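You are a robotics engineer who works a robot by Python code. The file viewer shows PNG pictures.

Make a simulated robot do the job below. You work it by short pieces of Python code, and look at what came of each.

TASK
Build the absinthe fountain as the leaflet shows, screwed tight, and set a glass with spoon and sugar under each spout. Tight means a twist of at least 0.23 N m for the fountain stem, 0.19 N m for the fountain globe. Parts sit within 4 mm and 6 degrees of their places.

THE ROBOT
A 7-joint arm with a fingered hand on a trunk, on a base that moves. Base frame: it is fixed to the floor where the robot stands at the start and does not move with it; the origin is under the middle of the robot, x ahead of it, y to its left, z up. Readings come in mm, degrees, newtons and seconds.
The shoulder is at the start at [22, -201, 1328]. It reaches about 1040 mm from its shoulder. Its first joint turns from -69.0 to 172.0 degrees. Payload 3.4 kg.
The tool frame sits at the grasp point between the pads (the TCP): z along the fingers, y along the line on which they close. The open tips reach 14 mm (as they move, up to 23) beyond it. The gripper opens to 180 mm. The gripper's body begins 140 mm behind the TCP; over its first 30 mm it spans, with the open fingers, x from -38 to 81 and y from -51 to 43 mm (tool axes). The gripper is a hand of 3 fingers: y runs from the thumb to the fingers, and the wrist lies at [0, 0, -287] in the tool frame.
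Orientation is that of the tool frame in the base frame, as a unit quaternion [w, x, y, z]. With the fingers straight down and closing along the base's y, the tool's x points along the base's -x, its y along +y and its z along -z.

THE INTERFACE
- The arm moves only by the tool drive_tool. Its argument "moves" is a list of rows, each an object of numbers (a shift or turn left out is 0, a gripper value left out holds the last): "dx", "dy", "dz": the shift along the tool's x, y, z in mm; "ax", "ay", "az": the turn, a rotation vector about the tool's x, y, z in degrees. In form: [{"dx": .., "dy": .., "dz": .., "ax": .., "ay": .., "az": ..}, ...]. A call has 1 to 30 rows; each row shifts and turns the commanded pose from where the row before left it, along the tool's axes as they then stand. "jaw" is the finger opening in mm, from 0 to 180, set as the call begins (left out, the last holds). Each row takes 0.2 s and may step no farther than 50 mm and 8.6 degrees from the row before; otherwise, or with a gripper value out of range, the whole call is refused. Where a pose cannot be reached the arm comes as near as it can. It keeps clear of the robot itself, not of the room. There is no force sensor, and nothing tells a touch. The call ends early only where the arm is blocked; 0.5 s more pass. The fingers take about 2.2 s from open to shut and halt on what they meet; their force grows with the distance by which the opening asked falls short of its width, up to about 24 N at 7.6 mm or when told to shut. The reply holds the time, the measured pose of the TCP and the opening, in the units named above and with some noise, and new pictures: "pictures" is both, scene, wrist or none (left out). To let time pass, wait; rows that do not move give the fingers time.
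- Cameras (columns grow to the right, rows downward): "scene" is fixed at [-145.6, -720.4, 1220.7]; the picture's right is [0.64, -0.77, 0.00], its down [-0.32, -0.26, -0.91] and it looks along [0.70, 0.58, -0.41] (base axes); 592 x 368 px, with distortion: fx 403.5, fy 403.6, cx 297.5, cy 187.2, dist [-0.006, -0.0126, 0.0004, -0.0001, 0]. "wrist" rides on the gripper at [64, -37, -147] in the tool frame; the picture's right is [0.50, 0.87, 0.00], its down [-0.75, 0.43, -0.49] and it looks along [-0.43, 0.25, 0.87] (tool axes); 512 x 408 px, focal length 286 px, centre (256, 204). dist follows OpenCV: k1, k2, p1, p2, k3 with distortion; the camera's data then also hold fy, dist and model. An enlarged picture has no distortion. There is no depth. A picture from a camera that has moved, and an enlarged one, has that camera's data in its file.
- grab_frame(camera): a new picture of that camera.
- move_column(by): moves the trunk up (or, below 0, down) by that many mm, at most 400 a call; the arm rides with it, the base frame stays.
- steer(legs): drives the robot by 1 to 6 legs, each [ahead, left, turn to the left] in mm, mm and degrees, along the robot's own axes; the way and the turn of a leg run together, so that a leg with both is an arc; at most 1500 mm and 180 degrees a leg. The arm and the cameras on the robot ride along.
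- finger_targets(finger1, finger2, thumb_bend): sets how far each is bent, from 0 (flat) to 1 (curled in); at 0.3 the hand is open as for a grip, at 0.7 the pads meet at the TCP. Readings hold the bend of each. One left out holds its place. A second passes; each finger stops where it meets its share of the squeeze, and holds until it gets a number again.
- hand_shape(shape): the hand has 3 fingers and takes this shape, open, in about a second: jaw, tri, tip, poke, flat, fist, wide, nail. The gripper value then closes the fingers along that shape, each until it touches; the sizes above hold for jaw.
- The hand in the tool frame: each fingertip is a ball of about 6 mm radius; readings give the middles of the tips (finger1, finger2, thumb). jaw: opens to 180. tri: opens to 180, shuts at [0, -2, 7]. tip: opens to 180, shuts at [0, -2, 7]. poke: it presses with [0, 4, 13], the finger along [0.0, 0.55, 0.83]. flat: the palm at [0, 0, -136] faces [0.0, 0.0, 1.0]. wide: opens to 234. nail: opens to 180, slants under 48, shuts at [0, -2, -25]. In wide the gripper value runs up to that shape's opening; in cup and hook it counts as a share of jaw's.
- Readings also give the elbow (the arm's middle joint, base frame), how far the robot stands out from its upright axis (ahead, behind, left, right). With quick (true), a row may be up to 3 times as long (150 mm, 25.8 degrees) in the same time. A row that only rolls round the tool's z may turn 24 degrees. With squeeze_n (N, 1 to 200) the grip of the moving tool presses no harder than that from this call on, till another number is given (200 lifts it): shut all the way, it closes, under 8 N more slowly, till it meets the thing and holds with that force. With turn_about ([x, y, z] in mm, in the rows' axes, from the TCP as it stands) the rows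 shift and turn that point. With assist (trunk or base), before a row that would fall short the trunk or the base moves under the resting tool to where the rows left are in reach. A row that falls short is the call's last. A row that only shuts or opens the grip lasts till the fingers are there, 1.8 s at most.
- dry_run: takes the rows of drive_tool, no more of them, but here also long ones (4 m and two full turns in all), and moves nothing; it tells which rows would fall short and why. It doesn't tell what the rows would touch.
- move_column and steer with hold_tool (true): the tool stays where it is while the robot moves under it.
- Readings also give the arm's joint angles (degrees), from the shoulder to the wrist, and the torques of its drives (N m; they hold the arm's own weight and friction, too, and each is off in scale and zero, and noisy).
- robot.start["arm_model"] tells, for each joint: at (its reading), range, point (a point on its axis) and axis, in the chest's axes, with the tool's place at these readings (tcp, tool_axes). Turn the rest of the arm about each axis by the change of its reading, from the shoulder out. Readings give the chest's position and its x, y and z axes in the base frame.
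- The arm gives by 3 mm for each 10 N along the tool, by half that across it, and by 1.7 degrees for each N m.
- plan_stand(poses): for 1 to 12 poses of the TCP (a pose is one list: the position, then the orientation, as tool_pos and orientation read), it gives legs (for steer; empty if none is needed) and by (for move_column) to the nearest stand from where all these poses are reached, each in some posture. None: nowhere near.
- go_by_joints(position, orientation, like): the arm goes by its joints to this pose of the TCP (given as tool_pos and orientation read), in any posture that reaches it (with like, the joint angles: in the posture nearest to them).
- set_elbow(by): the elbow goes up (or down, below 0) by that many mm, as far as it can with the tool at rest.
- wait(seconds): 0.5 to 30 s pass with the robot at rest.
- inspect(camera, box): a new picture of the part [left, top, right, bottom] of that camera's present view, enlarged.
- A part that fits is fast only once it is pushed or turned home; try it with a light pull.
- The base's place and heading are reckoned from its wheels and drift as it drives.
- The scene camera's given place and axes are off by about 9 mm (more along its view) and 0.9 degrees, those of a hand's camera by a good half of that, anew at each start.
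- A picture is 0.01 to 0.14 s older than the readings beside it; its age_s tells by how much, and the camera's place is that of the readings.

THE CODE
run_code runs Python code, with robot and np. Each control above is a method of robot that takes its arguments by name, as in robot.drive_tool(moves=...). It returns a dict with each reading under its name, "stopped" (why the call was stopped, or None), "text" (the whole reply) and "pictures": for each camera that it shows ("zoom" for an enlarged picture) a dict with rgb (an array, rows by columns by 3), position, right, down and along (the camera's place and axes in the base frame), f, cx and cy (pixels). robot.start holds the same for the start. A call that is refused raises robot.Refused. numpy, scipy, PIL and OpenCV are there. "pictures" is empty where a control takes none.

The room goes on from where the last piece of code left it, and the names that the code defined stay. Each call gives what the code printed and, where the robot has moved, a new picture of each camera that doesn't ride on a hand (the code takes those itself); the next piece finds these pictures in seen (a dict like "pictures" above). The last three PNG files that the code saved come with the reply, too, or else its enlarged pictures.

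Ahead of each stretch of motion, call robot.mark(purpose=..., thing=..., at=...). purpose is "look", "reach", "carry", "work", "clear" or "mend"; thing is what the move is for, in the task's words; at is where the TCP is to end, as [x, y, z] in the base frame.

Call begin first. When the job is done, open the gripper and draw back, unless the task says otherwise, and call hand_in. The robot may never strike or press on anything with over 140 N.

Request:
begin()

```text
The code runs in /workdir/runs/start0.
clock: 0.0
tool_pos: [360.6, -525.2, 1029.5]
orientation: [-0.001, 0.0, 1.0, 0.0]
finger_gap: 179.6
shape: jaw
bend: [0.3, 0.3, 0.3]
fingertips: [[83.0, 48.1, 6.5], [-82.5, 47.6, 7.6], [0.3, -95.4, 7.4]]
joint angles: [72.8, 97.1, -75.3, 102.6, -88.9, 86.8, 95.8]
joint torques: [6.07, 4.18, 7.47, 0.29, 0.85, 0.15, 0.06]
elbow: [9.6, -587.5, 1341.4]
trunk travel left (down, up): [-434.0, 109.0]
robot x, y, heading: [-1.8, 1.5, 0.0]
stands out: [452.0, 256.0, 236.0, 666.0]
chest position: [3.5, -8.8, 1327.7]
chest axes: [[1.0, 0.0001, -0.0082], [0.0, 1.0, 0.0065], [0.0082, -0.0065, 0.9999]]
at 0 s; pictures: scene
```

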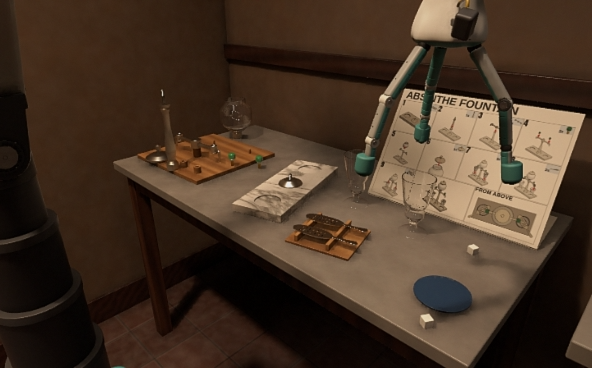

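```python
from PIL import Image
import json
print(robot.start.keys())
print(robot.start['text'])
print(robot.start['arm_model'])
def save(p,name):
    Image.fromarray(np.asarray(p['rgb']).astype(np.uint8)).save(name)
r=robot.inspect(camera='scene',box=[360,80,592,250]); print(r['text']); print({k:v for k,v in r['pictures']['zoom'].items() if k!='rgb'}, r['pictures']['zoom']['rgb'].shape)
save(r['pictures']['zoom'],'z1.png')
r=robot.inspect(camera='scene',box=[125,80,285,195]); save(r['pictures']['zoom'],'z2.png')
r=robot.grab_frame(camera='wrist'); save(r['pictures']['wrist'],'w1.png'); print({k:v for k,v in r['pictures']['wrist'].items() if k!='rgb'})
```

```text
dict_keys(['stopped', 'text', 'clock', 'tool_pos', 'orientation', 'finger_gap', 'shape', 'bend', 'fingertips', 'joint angles', 'joint torques', 'elbow', 'trunk travel left (down, up)', 'robot x, y, heading', 'stands out', 'chest position', 'chest axes', 'pictures', 'arm_model'])
clock: 0.0
tool_pos: [360.6, -525.2, 1029.5]
orientation: [-0.001, 0.0, 1.0, 0.0]
finger_gap: 179.6
shape: jaw
bend: [0.3, 0.3, 0.3]
fingertips: [[83.0, 48.1, 6.5], [-82.5, 47.6, 7.6], [0.3, -95.4, 7.4]]
joint angles: [72.8, 97.1, -75.3, 102.6, -88.9, 86.8, 95.8]
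joint torques: [6.07, 4.18, 7.47, 0.29, 0.85, 0.15, 0.06]
elbow: [9.6, -587.5, 1341.4]
trunk travel left (down, up): [-434.0, 109.0]
robot x, y, heading: [-1.8, 1.5, 0.0]
stands out: [452.0, 256.0, 236.0, 666.0]
chest position: [3.5, -8.8, 1327.7]
chest axes: [[1.0, 0.0001, -0.0082], [0.0, 1.0, 0.0065], [0.0082, -0.0065, 0.9999]]
{'at': [72.76, 97.08, -75.3, 102.6, -88.86, 86.8, 95.78], 'range': [[-66.0, 170.0], [-23.0, 147.0], [-147.0, 147.0], [2.0, 144.0], [-164.0, 164.0], [-115.0, 115.0], [-172.0, 172.0]], 'point': [[18.4, -117.4, 1.4], [18.4, -192.3, 1.8], [4.8, -306.9, 6.8], [4.9, -577.9, 17.0], [121.1, -598.5, 12.6], [354.5, -508.4, 0.0], [355.0, -509.0, -55.0]], 'axis': [[-0.0001, -1.0, 0.0065], [-0.2952, -0.0062, -0.9554], [-0.1177, -0.9921, 0.0428], [0.0449, 0.0377, 0.9983], [0.9938, 0.0999, -0.0485], [-0.1007, 0.9948, -0.0132], [0.0086, -0.0124, -0.9999]], 'slides': [False, False, False, False, False, False, False], 'tcp': [357.0, -511.9, -287.2], 'tool_axes': [[-1.0, -0.0001, -0.0086], [0.0, 0.9999, -0.0124], [0.0086, -0.0124, -0.9999]]}
2.18 times; it has an f, cx and cy of its own
{'position': array([-145.6, -720.4, 1220.7]), 'right': array([ 0.6373, -0.7706,  0.    ]), 'down': array([-0.3173, -0.2624, -0.9113]), 'along': array([ 0.7022,  0.5808, -0.4117]), 'f': 878.5, 'cx': -66.5, 'cy': 235.5, 'age_s': 0.068} (373, 592, 3)
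{'position': array([ 297.2, -563.8, 1175.3]), 'right': array([-0.5002,  0.8659,  0.002 ]), 'down': array([0.7542, 0.4346, 0.4922]), 'along': array([ 0.4254,  0.2477, -0.8704]), 'f': 286.2, 'cx': 256.0, 'cy': 204.0, 'age_s': 0.03}
at 0 s; pictures: z1.png, z2.png, w1.png
```

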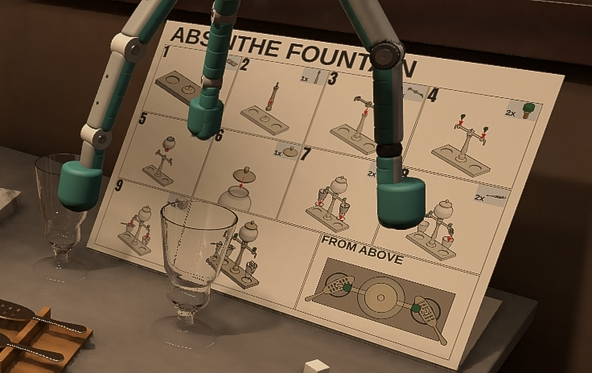

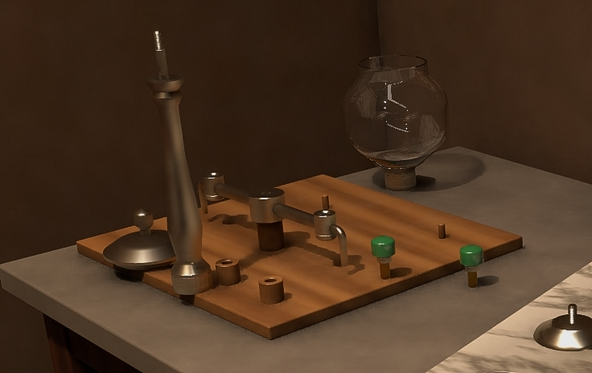

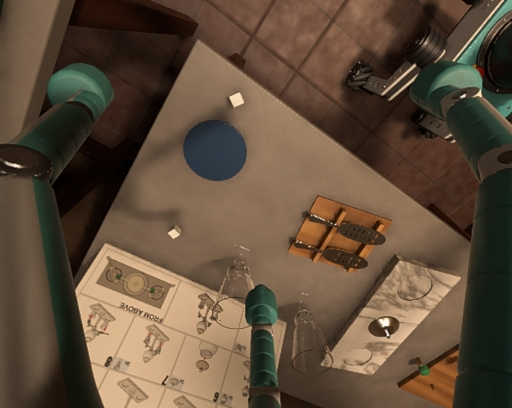

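```python
def zoom(cam,box,name,up=1):
    r=robot.inspect(camera=cam,box=box); p=r['pictures']['zoom']
    im=Image.fromarray(np.asarray(p['rgb']).astype(np.uint8))
    if up!=1: im=im.resize((int(im.width*up),int(im.height*up)),Image.LANCZOS)
    im.save(name); print(name,r['text'],p['rgb'].shape,p['f'],p['cx'],p['cy'])
    return p
a=zoom('scene',[390,95,488,160],'z1.png',2)
b=zoom('scene',[480,100,580,165],'z2.png',2)
c=zoom('scene',[378,135,478,200],'z3.png',2)
```

```text
z1.png 5.72 times; it has an f, cx and cy of its own (373, 592, 3) 2308.0 -515.2 528.7
z2.png 5.68 times; it has an f, cx and cy of its own (373, 592, 3) 2293.6 -1032.6 499.7
z3.png 5.73 times; it has an f, cx and cy of its own (373, 592, 3) 2310.9 -452.6 299.7
at 0 s; pictures: z1.png, z2.png, z3.png
```

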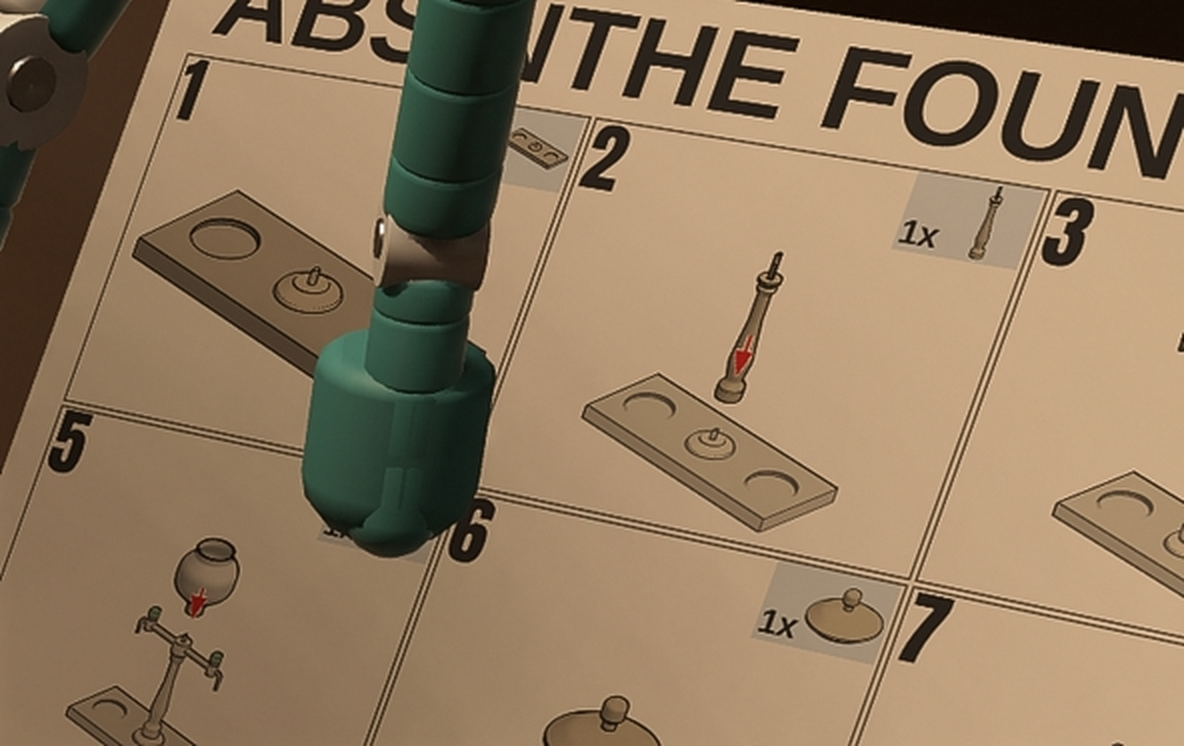

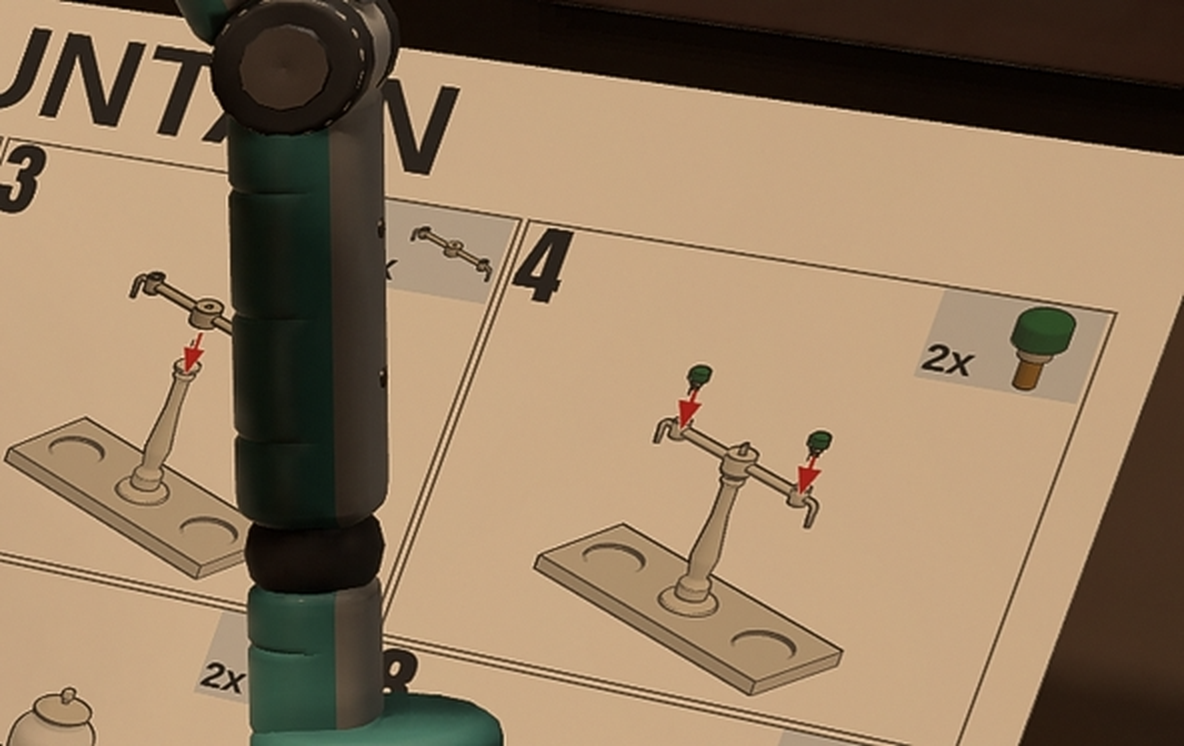

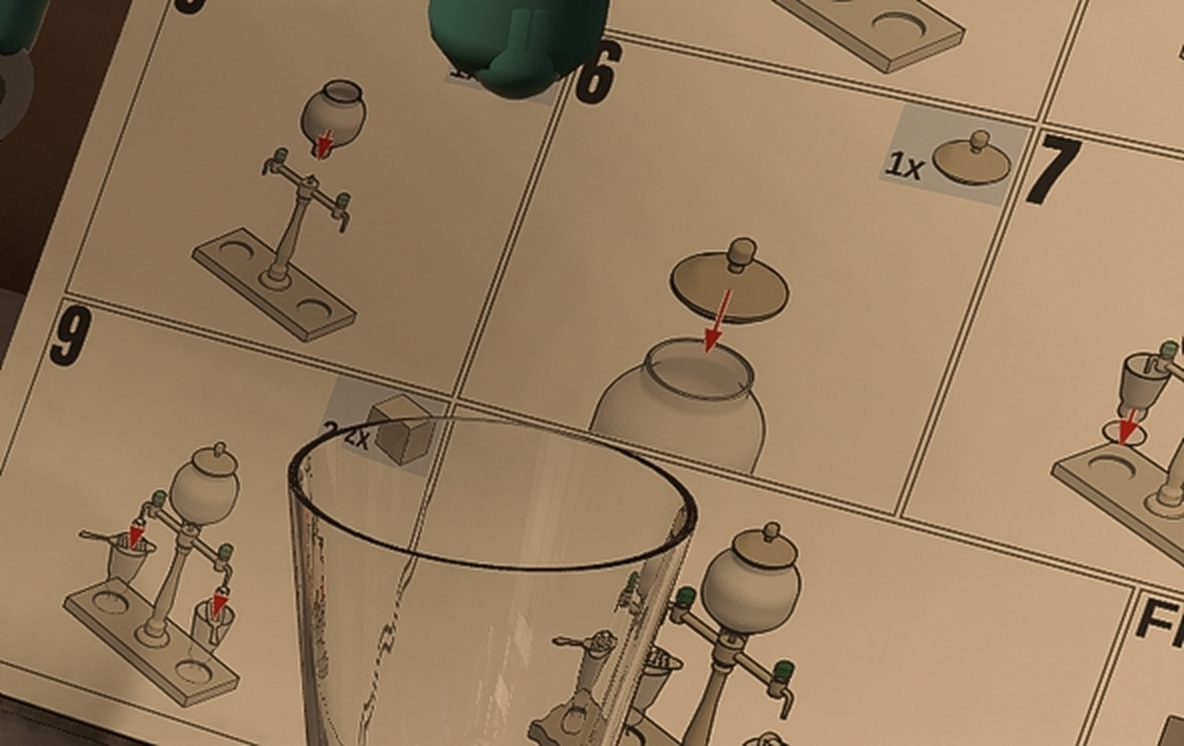

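```python
a=zoom('scene',[465,145,565,210],'z1.png',2)
b=zoom('scene',[455,180,555,245],'z2.png',2)
c=zoom('scene',[368,162,468,227],'z3.png',2)
```

```text
z1.png 5.71 times; it has an f, cx and cy of its own (373, 592, 3) 2305.1 -951.6 242.6
z2.png 5.71 times; it has an f, cx and cy of its own (373, 592, 3) 2305.1 -893.7 41.6
z3.png 5.73 times; it has an f, cx and cy of its own (373, 592, 3) 2313.9 -395.8 144.6
at 0 s; pictures: z1.png, z2.png, z3.png
```

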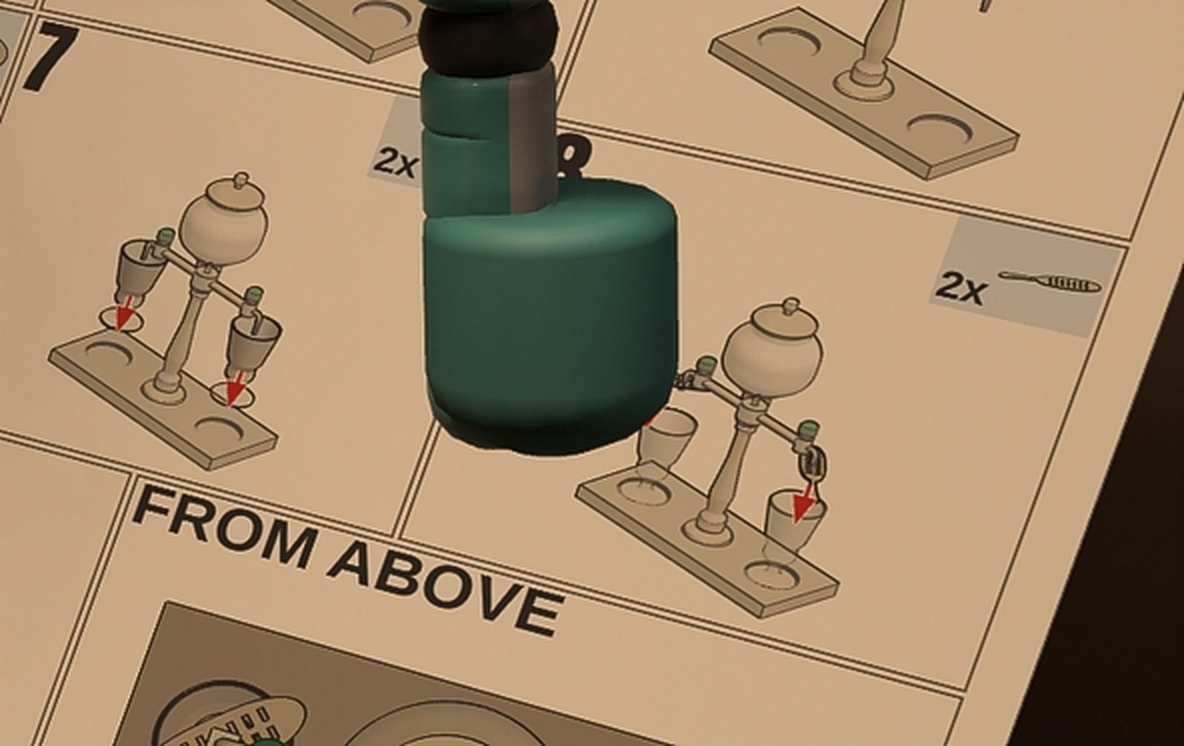

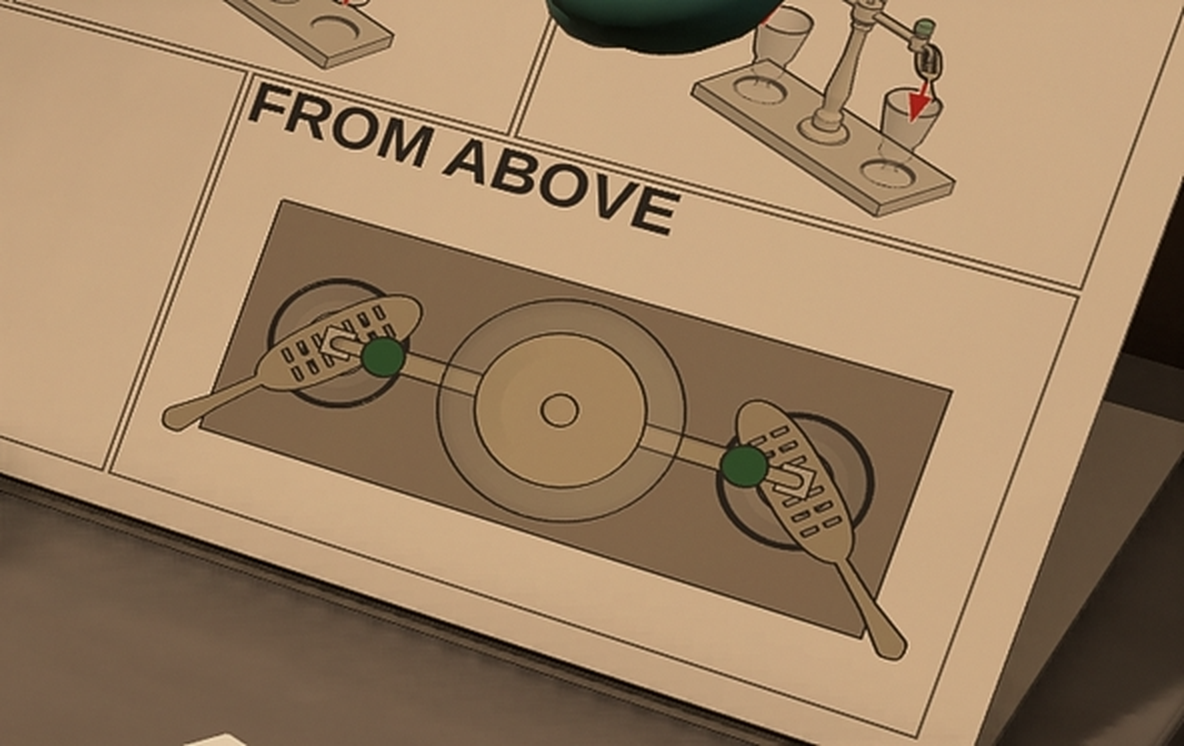

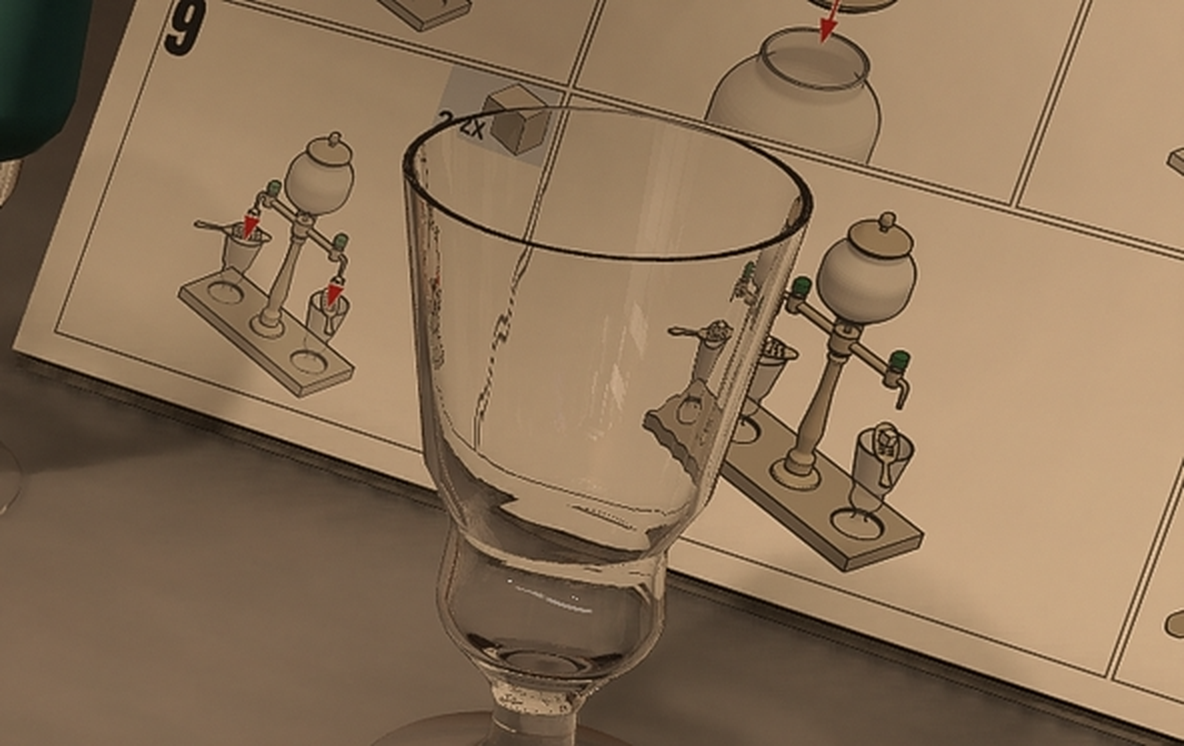

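```python
ZS={}
ZS['tray']=zoom('scene',[135,118,235,185],'z1.png',2)
ZS['tray2']=zoom('scene',[190,90,290,175],'z2.png',2)
ZS['base']=zoom('scene',[228,152,343,225],'z3.png',2)
```

```text
z1.png 5.56 times; it has an f, cx and cy of its own (373, 592, 3) 2243.0 922.2 385.4
z2.png 4.38 times; it has an f, cx and cy of its own (373, 592, 3) 1768.8 548.2 426.4
z3.png 5.11 times; it has an f, cx and cy of its own (373, 592, 3) 2063.7 357.3 179.8
at 0 s; pictures: z1.png, z2.png, z3.png
```

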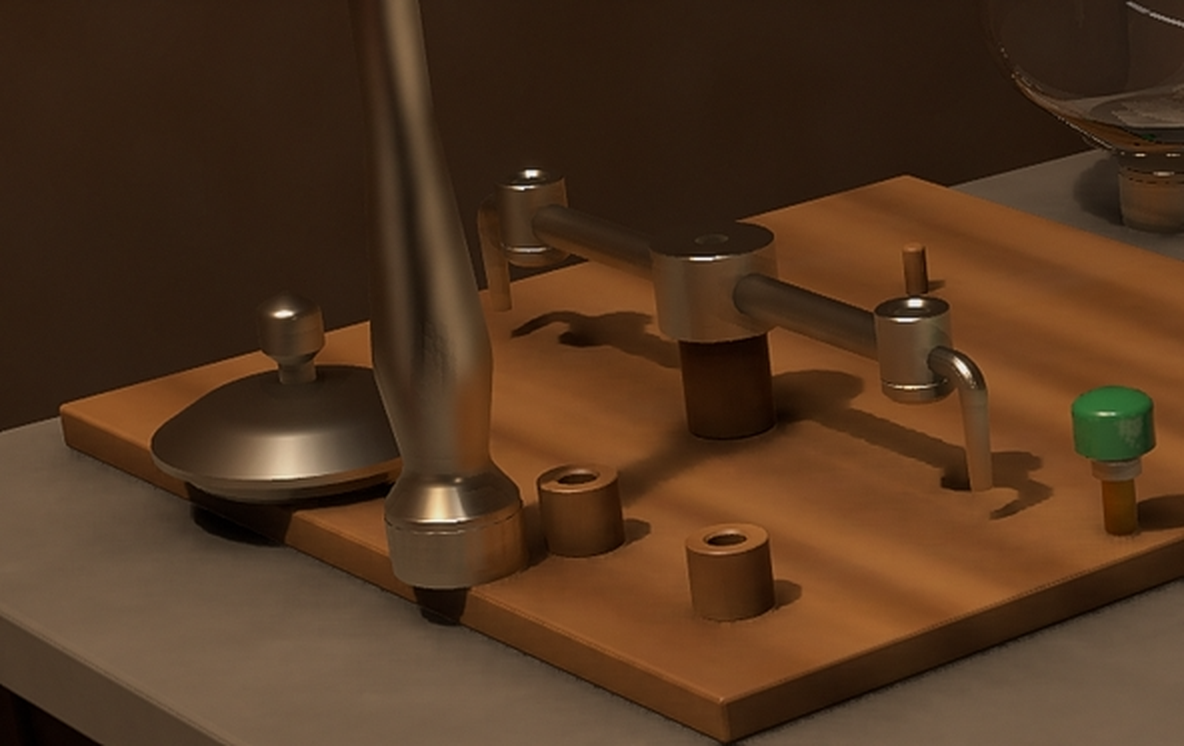

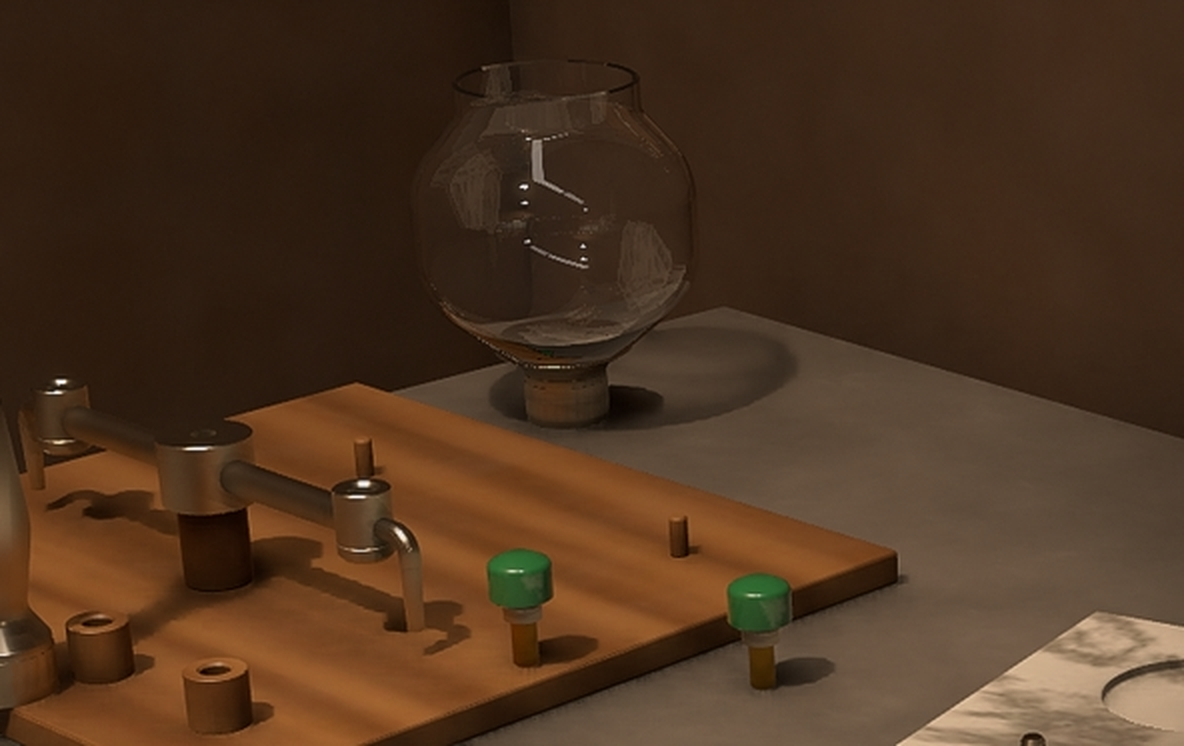

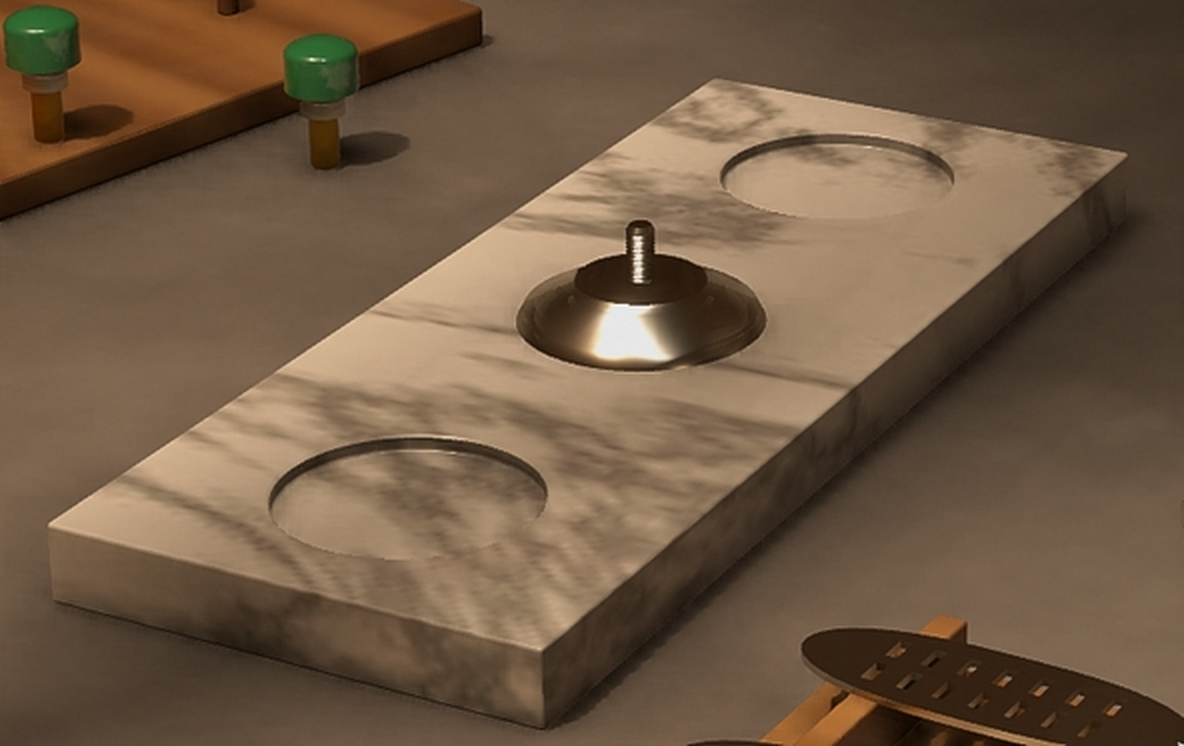

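```python
ZS['spoons']=zoom('scene',[280,202,380,265],'z1.png',2)
ZS['stem']=zoom('scene',[130,82,210,178],'z2.png',2)
ZS['sugar']=zoom('scene',[395,235,505,335],'z3.png',2)
```

```text
z1.png 5.92 times; it has an f, cx and cy of its own (373, 592, 3) 2388.5 103.5 -87.6
z2.png 3.88 times; it has an f, cx and cy of its own (373, 592, 3) 1564.9 791.2 408.8
z3.png 3.71 times; it has an f, cx and cy of its own (373, 592, 3) 1498.4 -272.1 -177.7
at 0 s; pictures: z1.png, z2.png, z3.png
```

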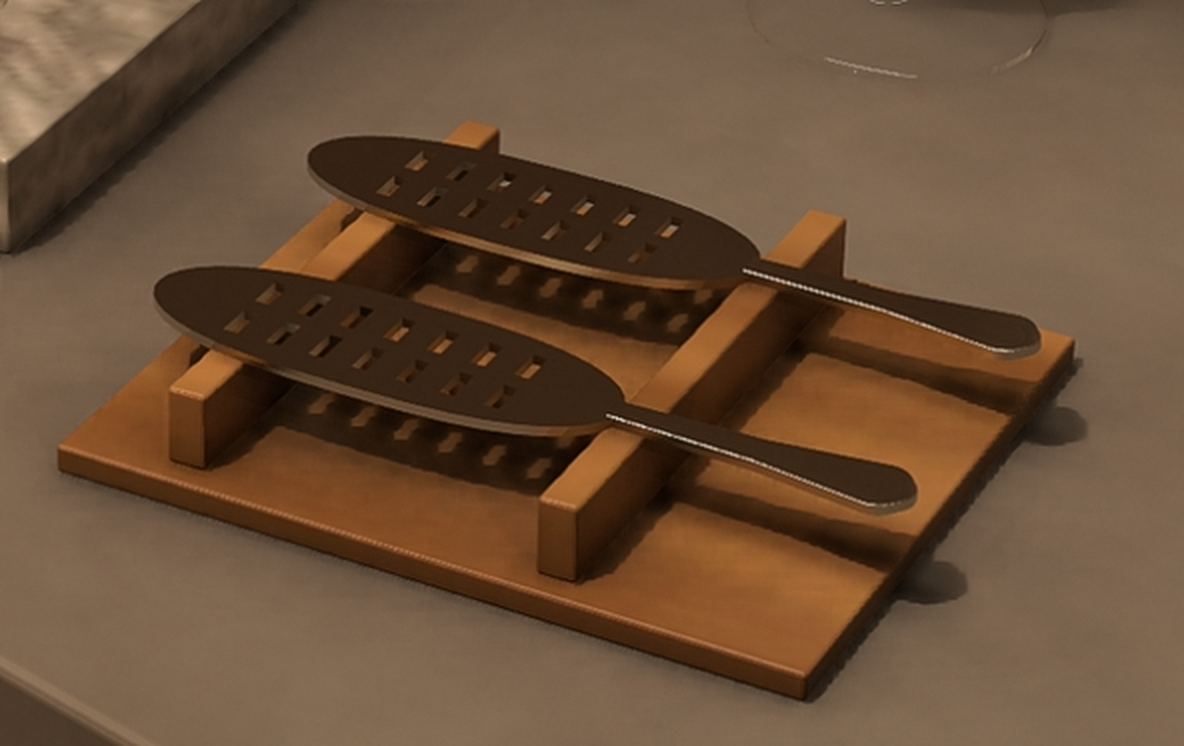

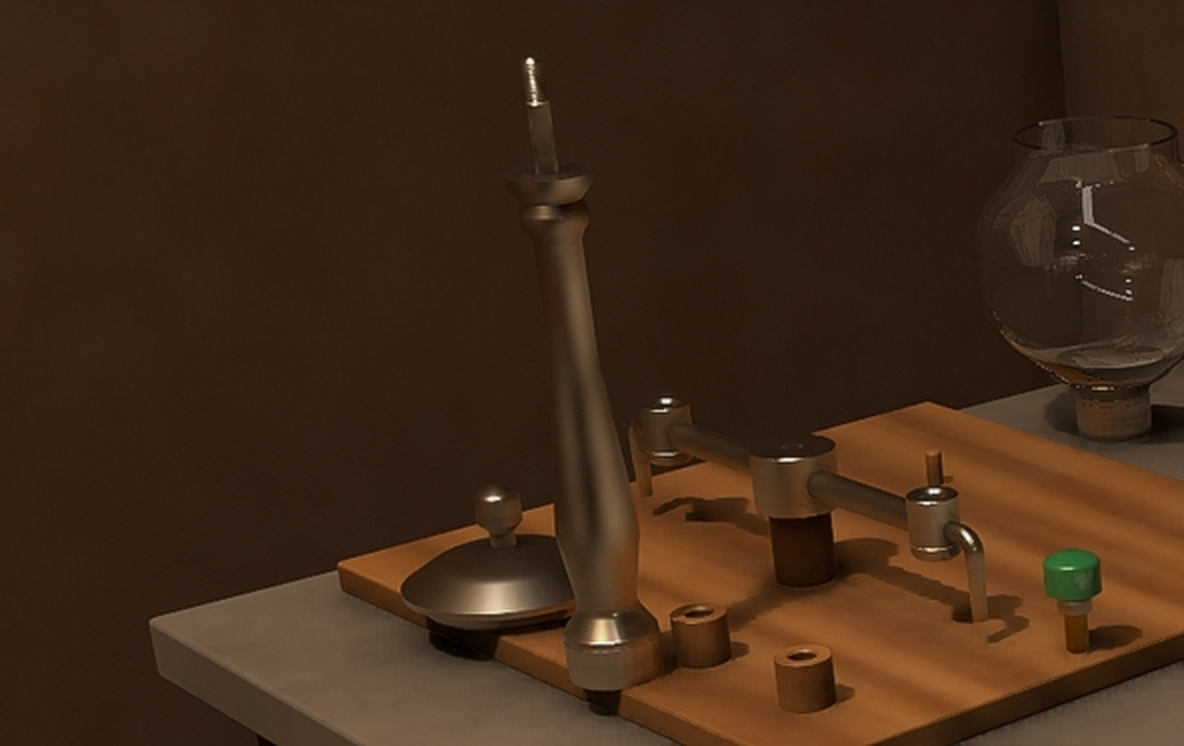

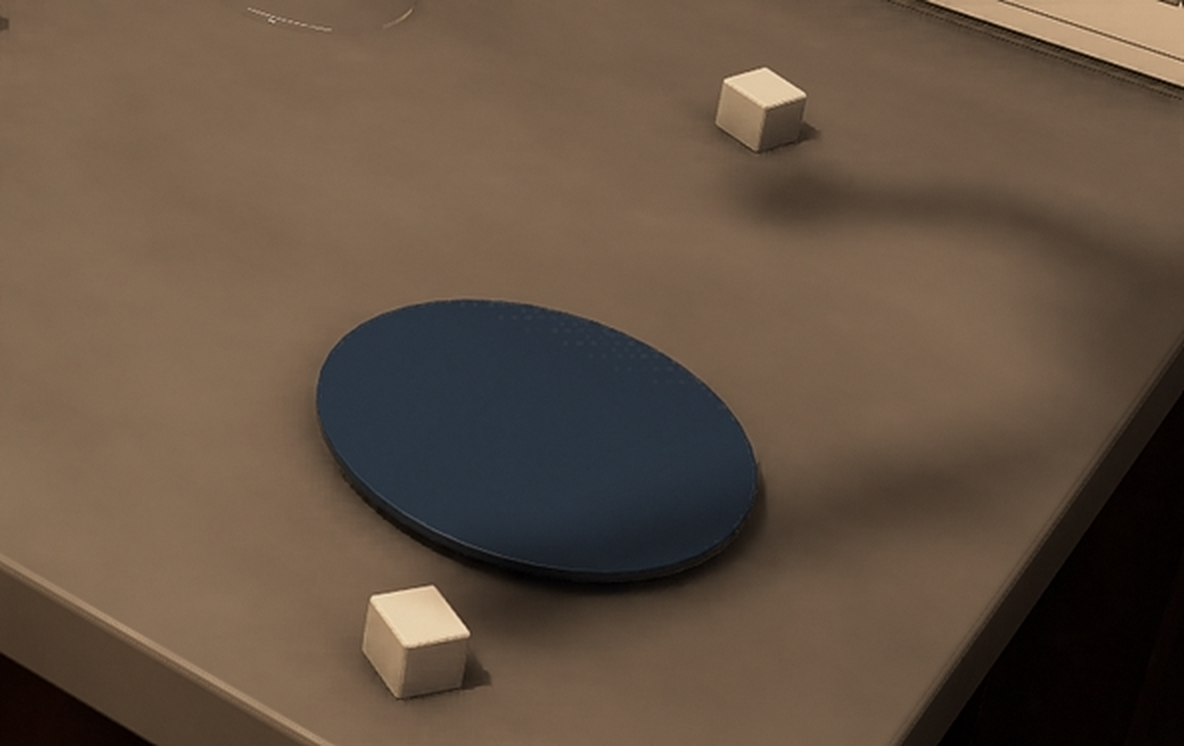

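```python
ZW={}
ZW['base']=zoom('wrist',[320,245,470,385],'z1.png',2)
ZW['spoons']=zoom('wrist',[280,185,400,280],'z2.png',2)
ZW['leaf']=zoom('wrist',[85,235,195,325],'z3.png',2)
```

```text
z1.png 2.91 times; it has an f, cx and cy of its own (408, 512, 3) 834.2 -149.1 -119.5
z2.png 4.27 times; it has an f, cx and cy of its own (408, 512, 3) 1221.3 -102.4 82.4
z3.png 4.53 times; it has an f, cx and cy of its own (408, 512, 3) 1297.6 781.9 -140.5
at 0 s; pictures: z1.png, z2.png, z3.png
```

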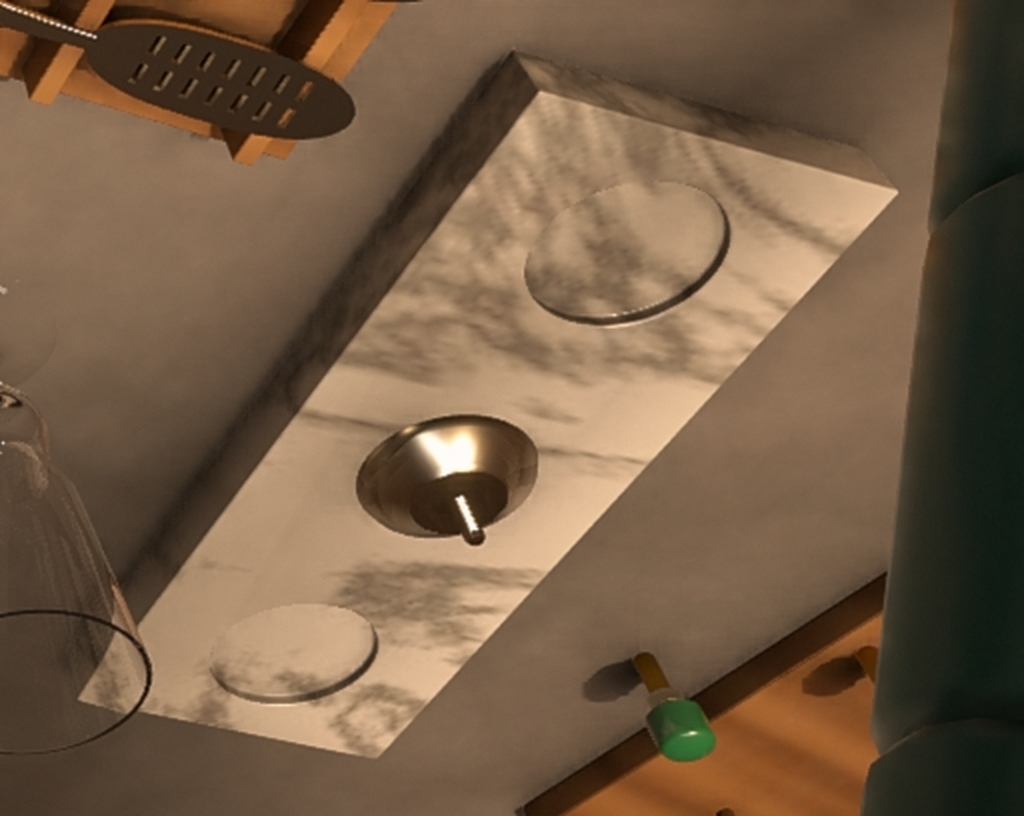

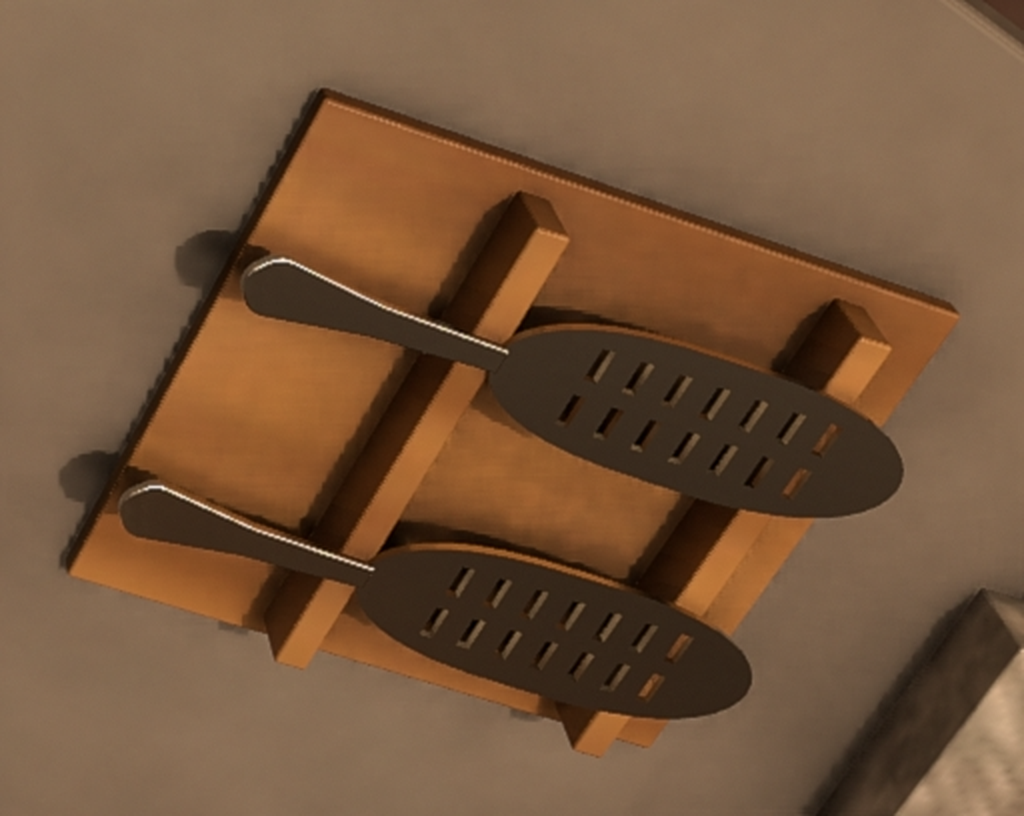

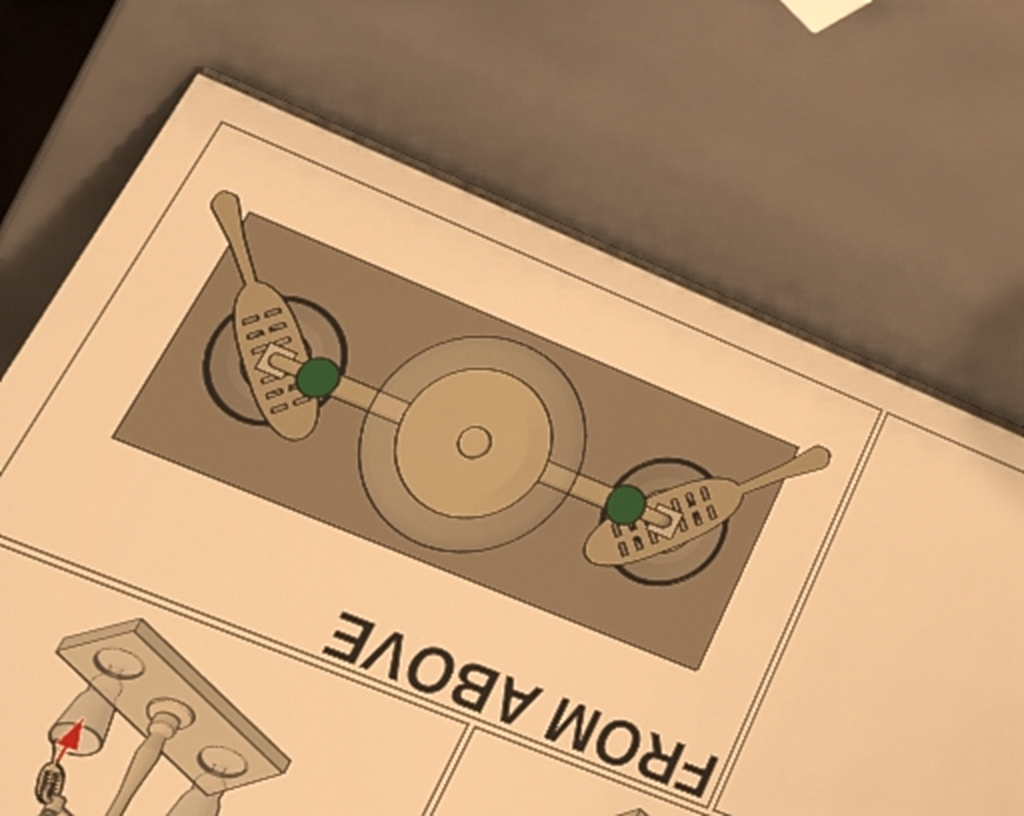

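```python
from scipy.spatial.transform import Rotation as Rot
from scipy.optimize import least_squares
import cv2
np.set_printoptions(precision=2,suppress=True,linewidth=160)
def ray(p,u,v,s=2):
    d=np.array(p['along'])+np.array(p['right'])*(u/s-p['cx'])/p['f']+np.array(p['down'])*(v/s-p['cy'])/p['f']
    return np.array(p['position'],float),d/np.linalg.norm(d)
def tri(*rays):
    A=np.zeros((3,3));b=np.zeros(3)
    for o,d in rays:
        M=np.eye(3)-np.outer(d,d);A+=M;b+=M@o
    x=np.linalg.solve(A,b)
    return x,[round(float(np.linalg.norm(np.cross(x-o,d))),2) for o,d in rays]
def onz(r,z):
    o,d=r; return o+d*(z-o[2])/d[2]
def proj(p,X,s=2):
    d=np.array(X)-np.array(p['position']); z=d@p['along']
    return np.array([(d@p['right']/z*p['f']+p['cx'])*s,(d@p['down']/z*p['f']+p['cy'])*s])
pairs=[('base',(50,523),'base',(897,190)),('base',(543,648),'base',(540,90)),('base',(1127,152),'base',(78,700)),('base',(715,79),'base',(376,757)),('base',(640,224),'base',(473,537)),('base',(545,727),'base',(514,50)),('base',(325,166),'base',(645,657)),
('spoons',(58,446),'spoons',(958,315)),('spoons',(806,676),'spoons',(326,97)),('spoons',(1075,339),'spoons',(70,573)),('spoons',(203,397),'spoons',(862,338)),('spoons',(577,508),'spoons',(540,230)),('spoons',(845,217),'spoons',(277,662))]
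for a,pa,b,pb in pairs:
    print(a,pa,tri(ray(ZS[a],*pa),ray(ZW[b],*pb)))
```

```text
base (50, 523) (array([438.57, -30.82, 773.83]), [1.93, 1.93])
base (543, 648) (array([ 463.65, -166.79,  777.19]), [0.67, 0.67])
base (1127, 152) (array([ 784.16, -107.52,  784.52]), [2.14, 2.14])
base (715, 79) (array([759.04,  25.87, 781.97]), [2.37, 2.37])
base (640, 224) (array([612.04, -70.4 , 806.57]), [2.48, 2.48])
base (545, 727) (array([ 464.  , -166.2 ,  756.82]), [0.21, 0.21])
base (325, 166) (array([677.63, 112.35, 756.62]), [2.34, 2.34])
spoons (58, 446) (array([ 413.25, -222.83,  758.51]), [0.05, 0.05])
spoons (806, 676) (array([ 436.4 , -367.19,  760.49]), [2.2, 2.2])
spoons (1075, 339) (array([ 555.07, -349.05,  765.31]), [2.45, 2.45])
spoons (203, 397) (array([ 422.  , -249.61,  775.38]), [0.39, 0.39])
spoons (577, 508) (array([ 433.82, -321.93,  776.37]), [1.63, 1.63])
spoons (845, 217) (array([ 543.3 , -305.82,  780.82]), [1.58, 1.58])
at 0 s; pictures: none, as the robot has not moved
```

```python
T=752
def P(k,u,v,z): return onz(ray(ZS[k],u,v),z)
print('base corners',[P('base',*q,T+20) for q in [(50,523),(543,648),(1127,152),(715,79)]],P('base',545,727,T))
print('tray',P('tray',62,408,T+10),P('tray',724,702,T+10),P('tray',724,742,T),P('tray',908,176,T+10),P('tray2',897,550,T+10))
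print('stem',P('tray',460,560,T+10),'lid',P('tray',300,465,T+10),'arm post',P('tray',731,424,T+10))
print('taps',P('tray2',526,662,T+10),P('tray2',764,684,T),'globe',P('tray2',568,415,T))
print('sugar',P('sugar',765,88,T+16),P('sugar',420,615,T+16),'coaster',P('sugar',538,435,T+4))
def height(k,u,v,xy):
    o,d=ray(ZS[k],u,v); t=((np.array(xy[:2])-o[:2])@d[:2])/(d[:2]@d[:2]); X=o+t*d
    return X, (X-o)@ZS[k]['along']/ZS[k]['f']/2
s=P('tray',460,560,T+10)
for n,q,w in [('tip',(530,58),14),('post top',(538,103),23),('collar',(548,174),87),('bead',(553,215),70),('neck',(560,250),45),('bulge',(597,530),83),('waist',(608,600),58),('foot',(613,640),97)]:
    X,mm=height('stem',*q,s); print(n,X,w*mm)
g=P('tray2',568,415,T)
for n,q,w in [('rim',(547,78),186),('eq',(556,225),283),('sock',(566,375),84)]:
    X,mm=height('tray2',*q,g); print(n,X,w*mm)
a=P('tray',731,424,T+10)
for n,q,w in [('hubtop',(712,239),125),('hubbot',(720,326),125)]:
    X,mm=height('tray',*q,a); print(n,X,w*mm)
ZS['glass']=zoom('scene',[330,140,450,240],'z1.png',2)
ZS['room']=zoom('scene',[0,0,300,368],'z2.png',2)
ZW['room']=zoom('wrist',[300,0,512,200],'z3.png',2)
```

```text
base corners [array([442.63, -24.47, 772.  ]), array([ 471.26, -159.26,  772.  ]), array([813.26, -86.34, 772.  ]), array([783.03,  47.52, 772.  ])] [ 470.47 -160.12  752.  ]
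tray [498.54 512.12 762.  ] [486.3  176.05 762.  ] [483.88 174.56 752.  ] [818.32 504.05 762.  ] [807.6  168.55 762.  ]
stem [501.56 312.88 762.  ] lid [516.28 413.27 762.  ] arm post [618.64 344.65 762.  ]
taps [634.47 189.54 762.  ] [691.27 127.   752.  ] globe [867.74 421.67 752.  ]
sugar [ 627.77 -550.33  768.  ] [ 369.68 -561.62  768.  ] coaster [ 459.21 -554.12  756.  ]
tip [ 500.72  313.41 1002.72] 5.11736131297733
post top [501.26 313.07 986.31] 8.458078217902036
collar [501.35 313.01 960.09] 32.294539240042425
bead [501.17 313.12 944.74] 26.124069292082943
neck [501.84 312.71 931.43] 16.876085890241708
bulge [501.46 312.94 820.84] 32.33104837404931
waist [501.91 312.66 791.76] 22.8174490768154
foot [501.77 312.75 774.95] 38.37326436539022
rim [867.92 421.52 901.14] 79.20785082693307
eq [867.79 421.63 837.55] 122.60767933520317
sock [867.93 421.51 770.32] 37.05013310521563
hubtop [618.88 344.48 819.71] 36.79183976560176
hubbot [618.55 344.71 792.85] 37.0973522075911
z1.png 3.73 times; it has an f, cx and cy of its own (373, 592, 3) 1504.5 -49.4 176.1
z2.png 1.00 times; it has an f, cx and cy of its own (373, 592, 3) 404.4 303.1 190.1
z3.png 2.04 times; it has an f, cx and cy of its own (408, 512, 3) 583.9 -10.2 416.2
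at 0 s; pictures: z1.png, z2.png, z3.png
```

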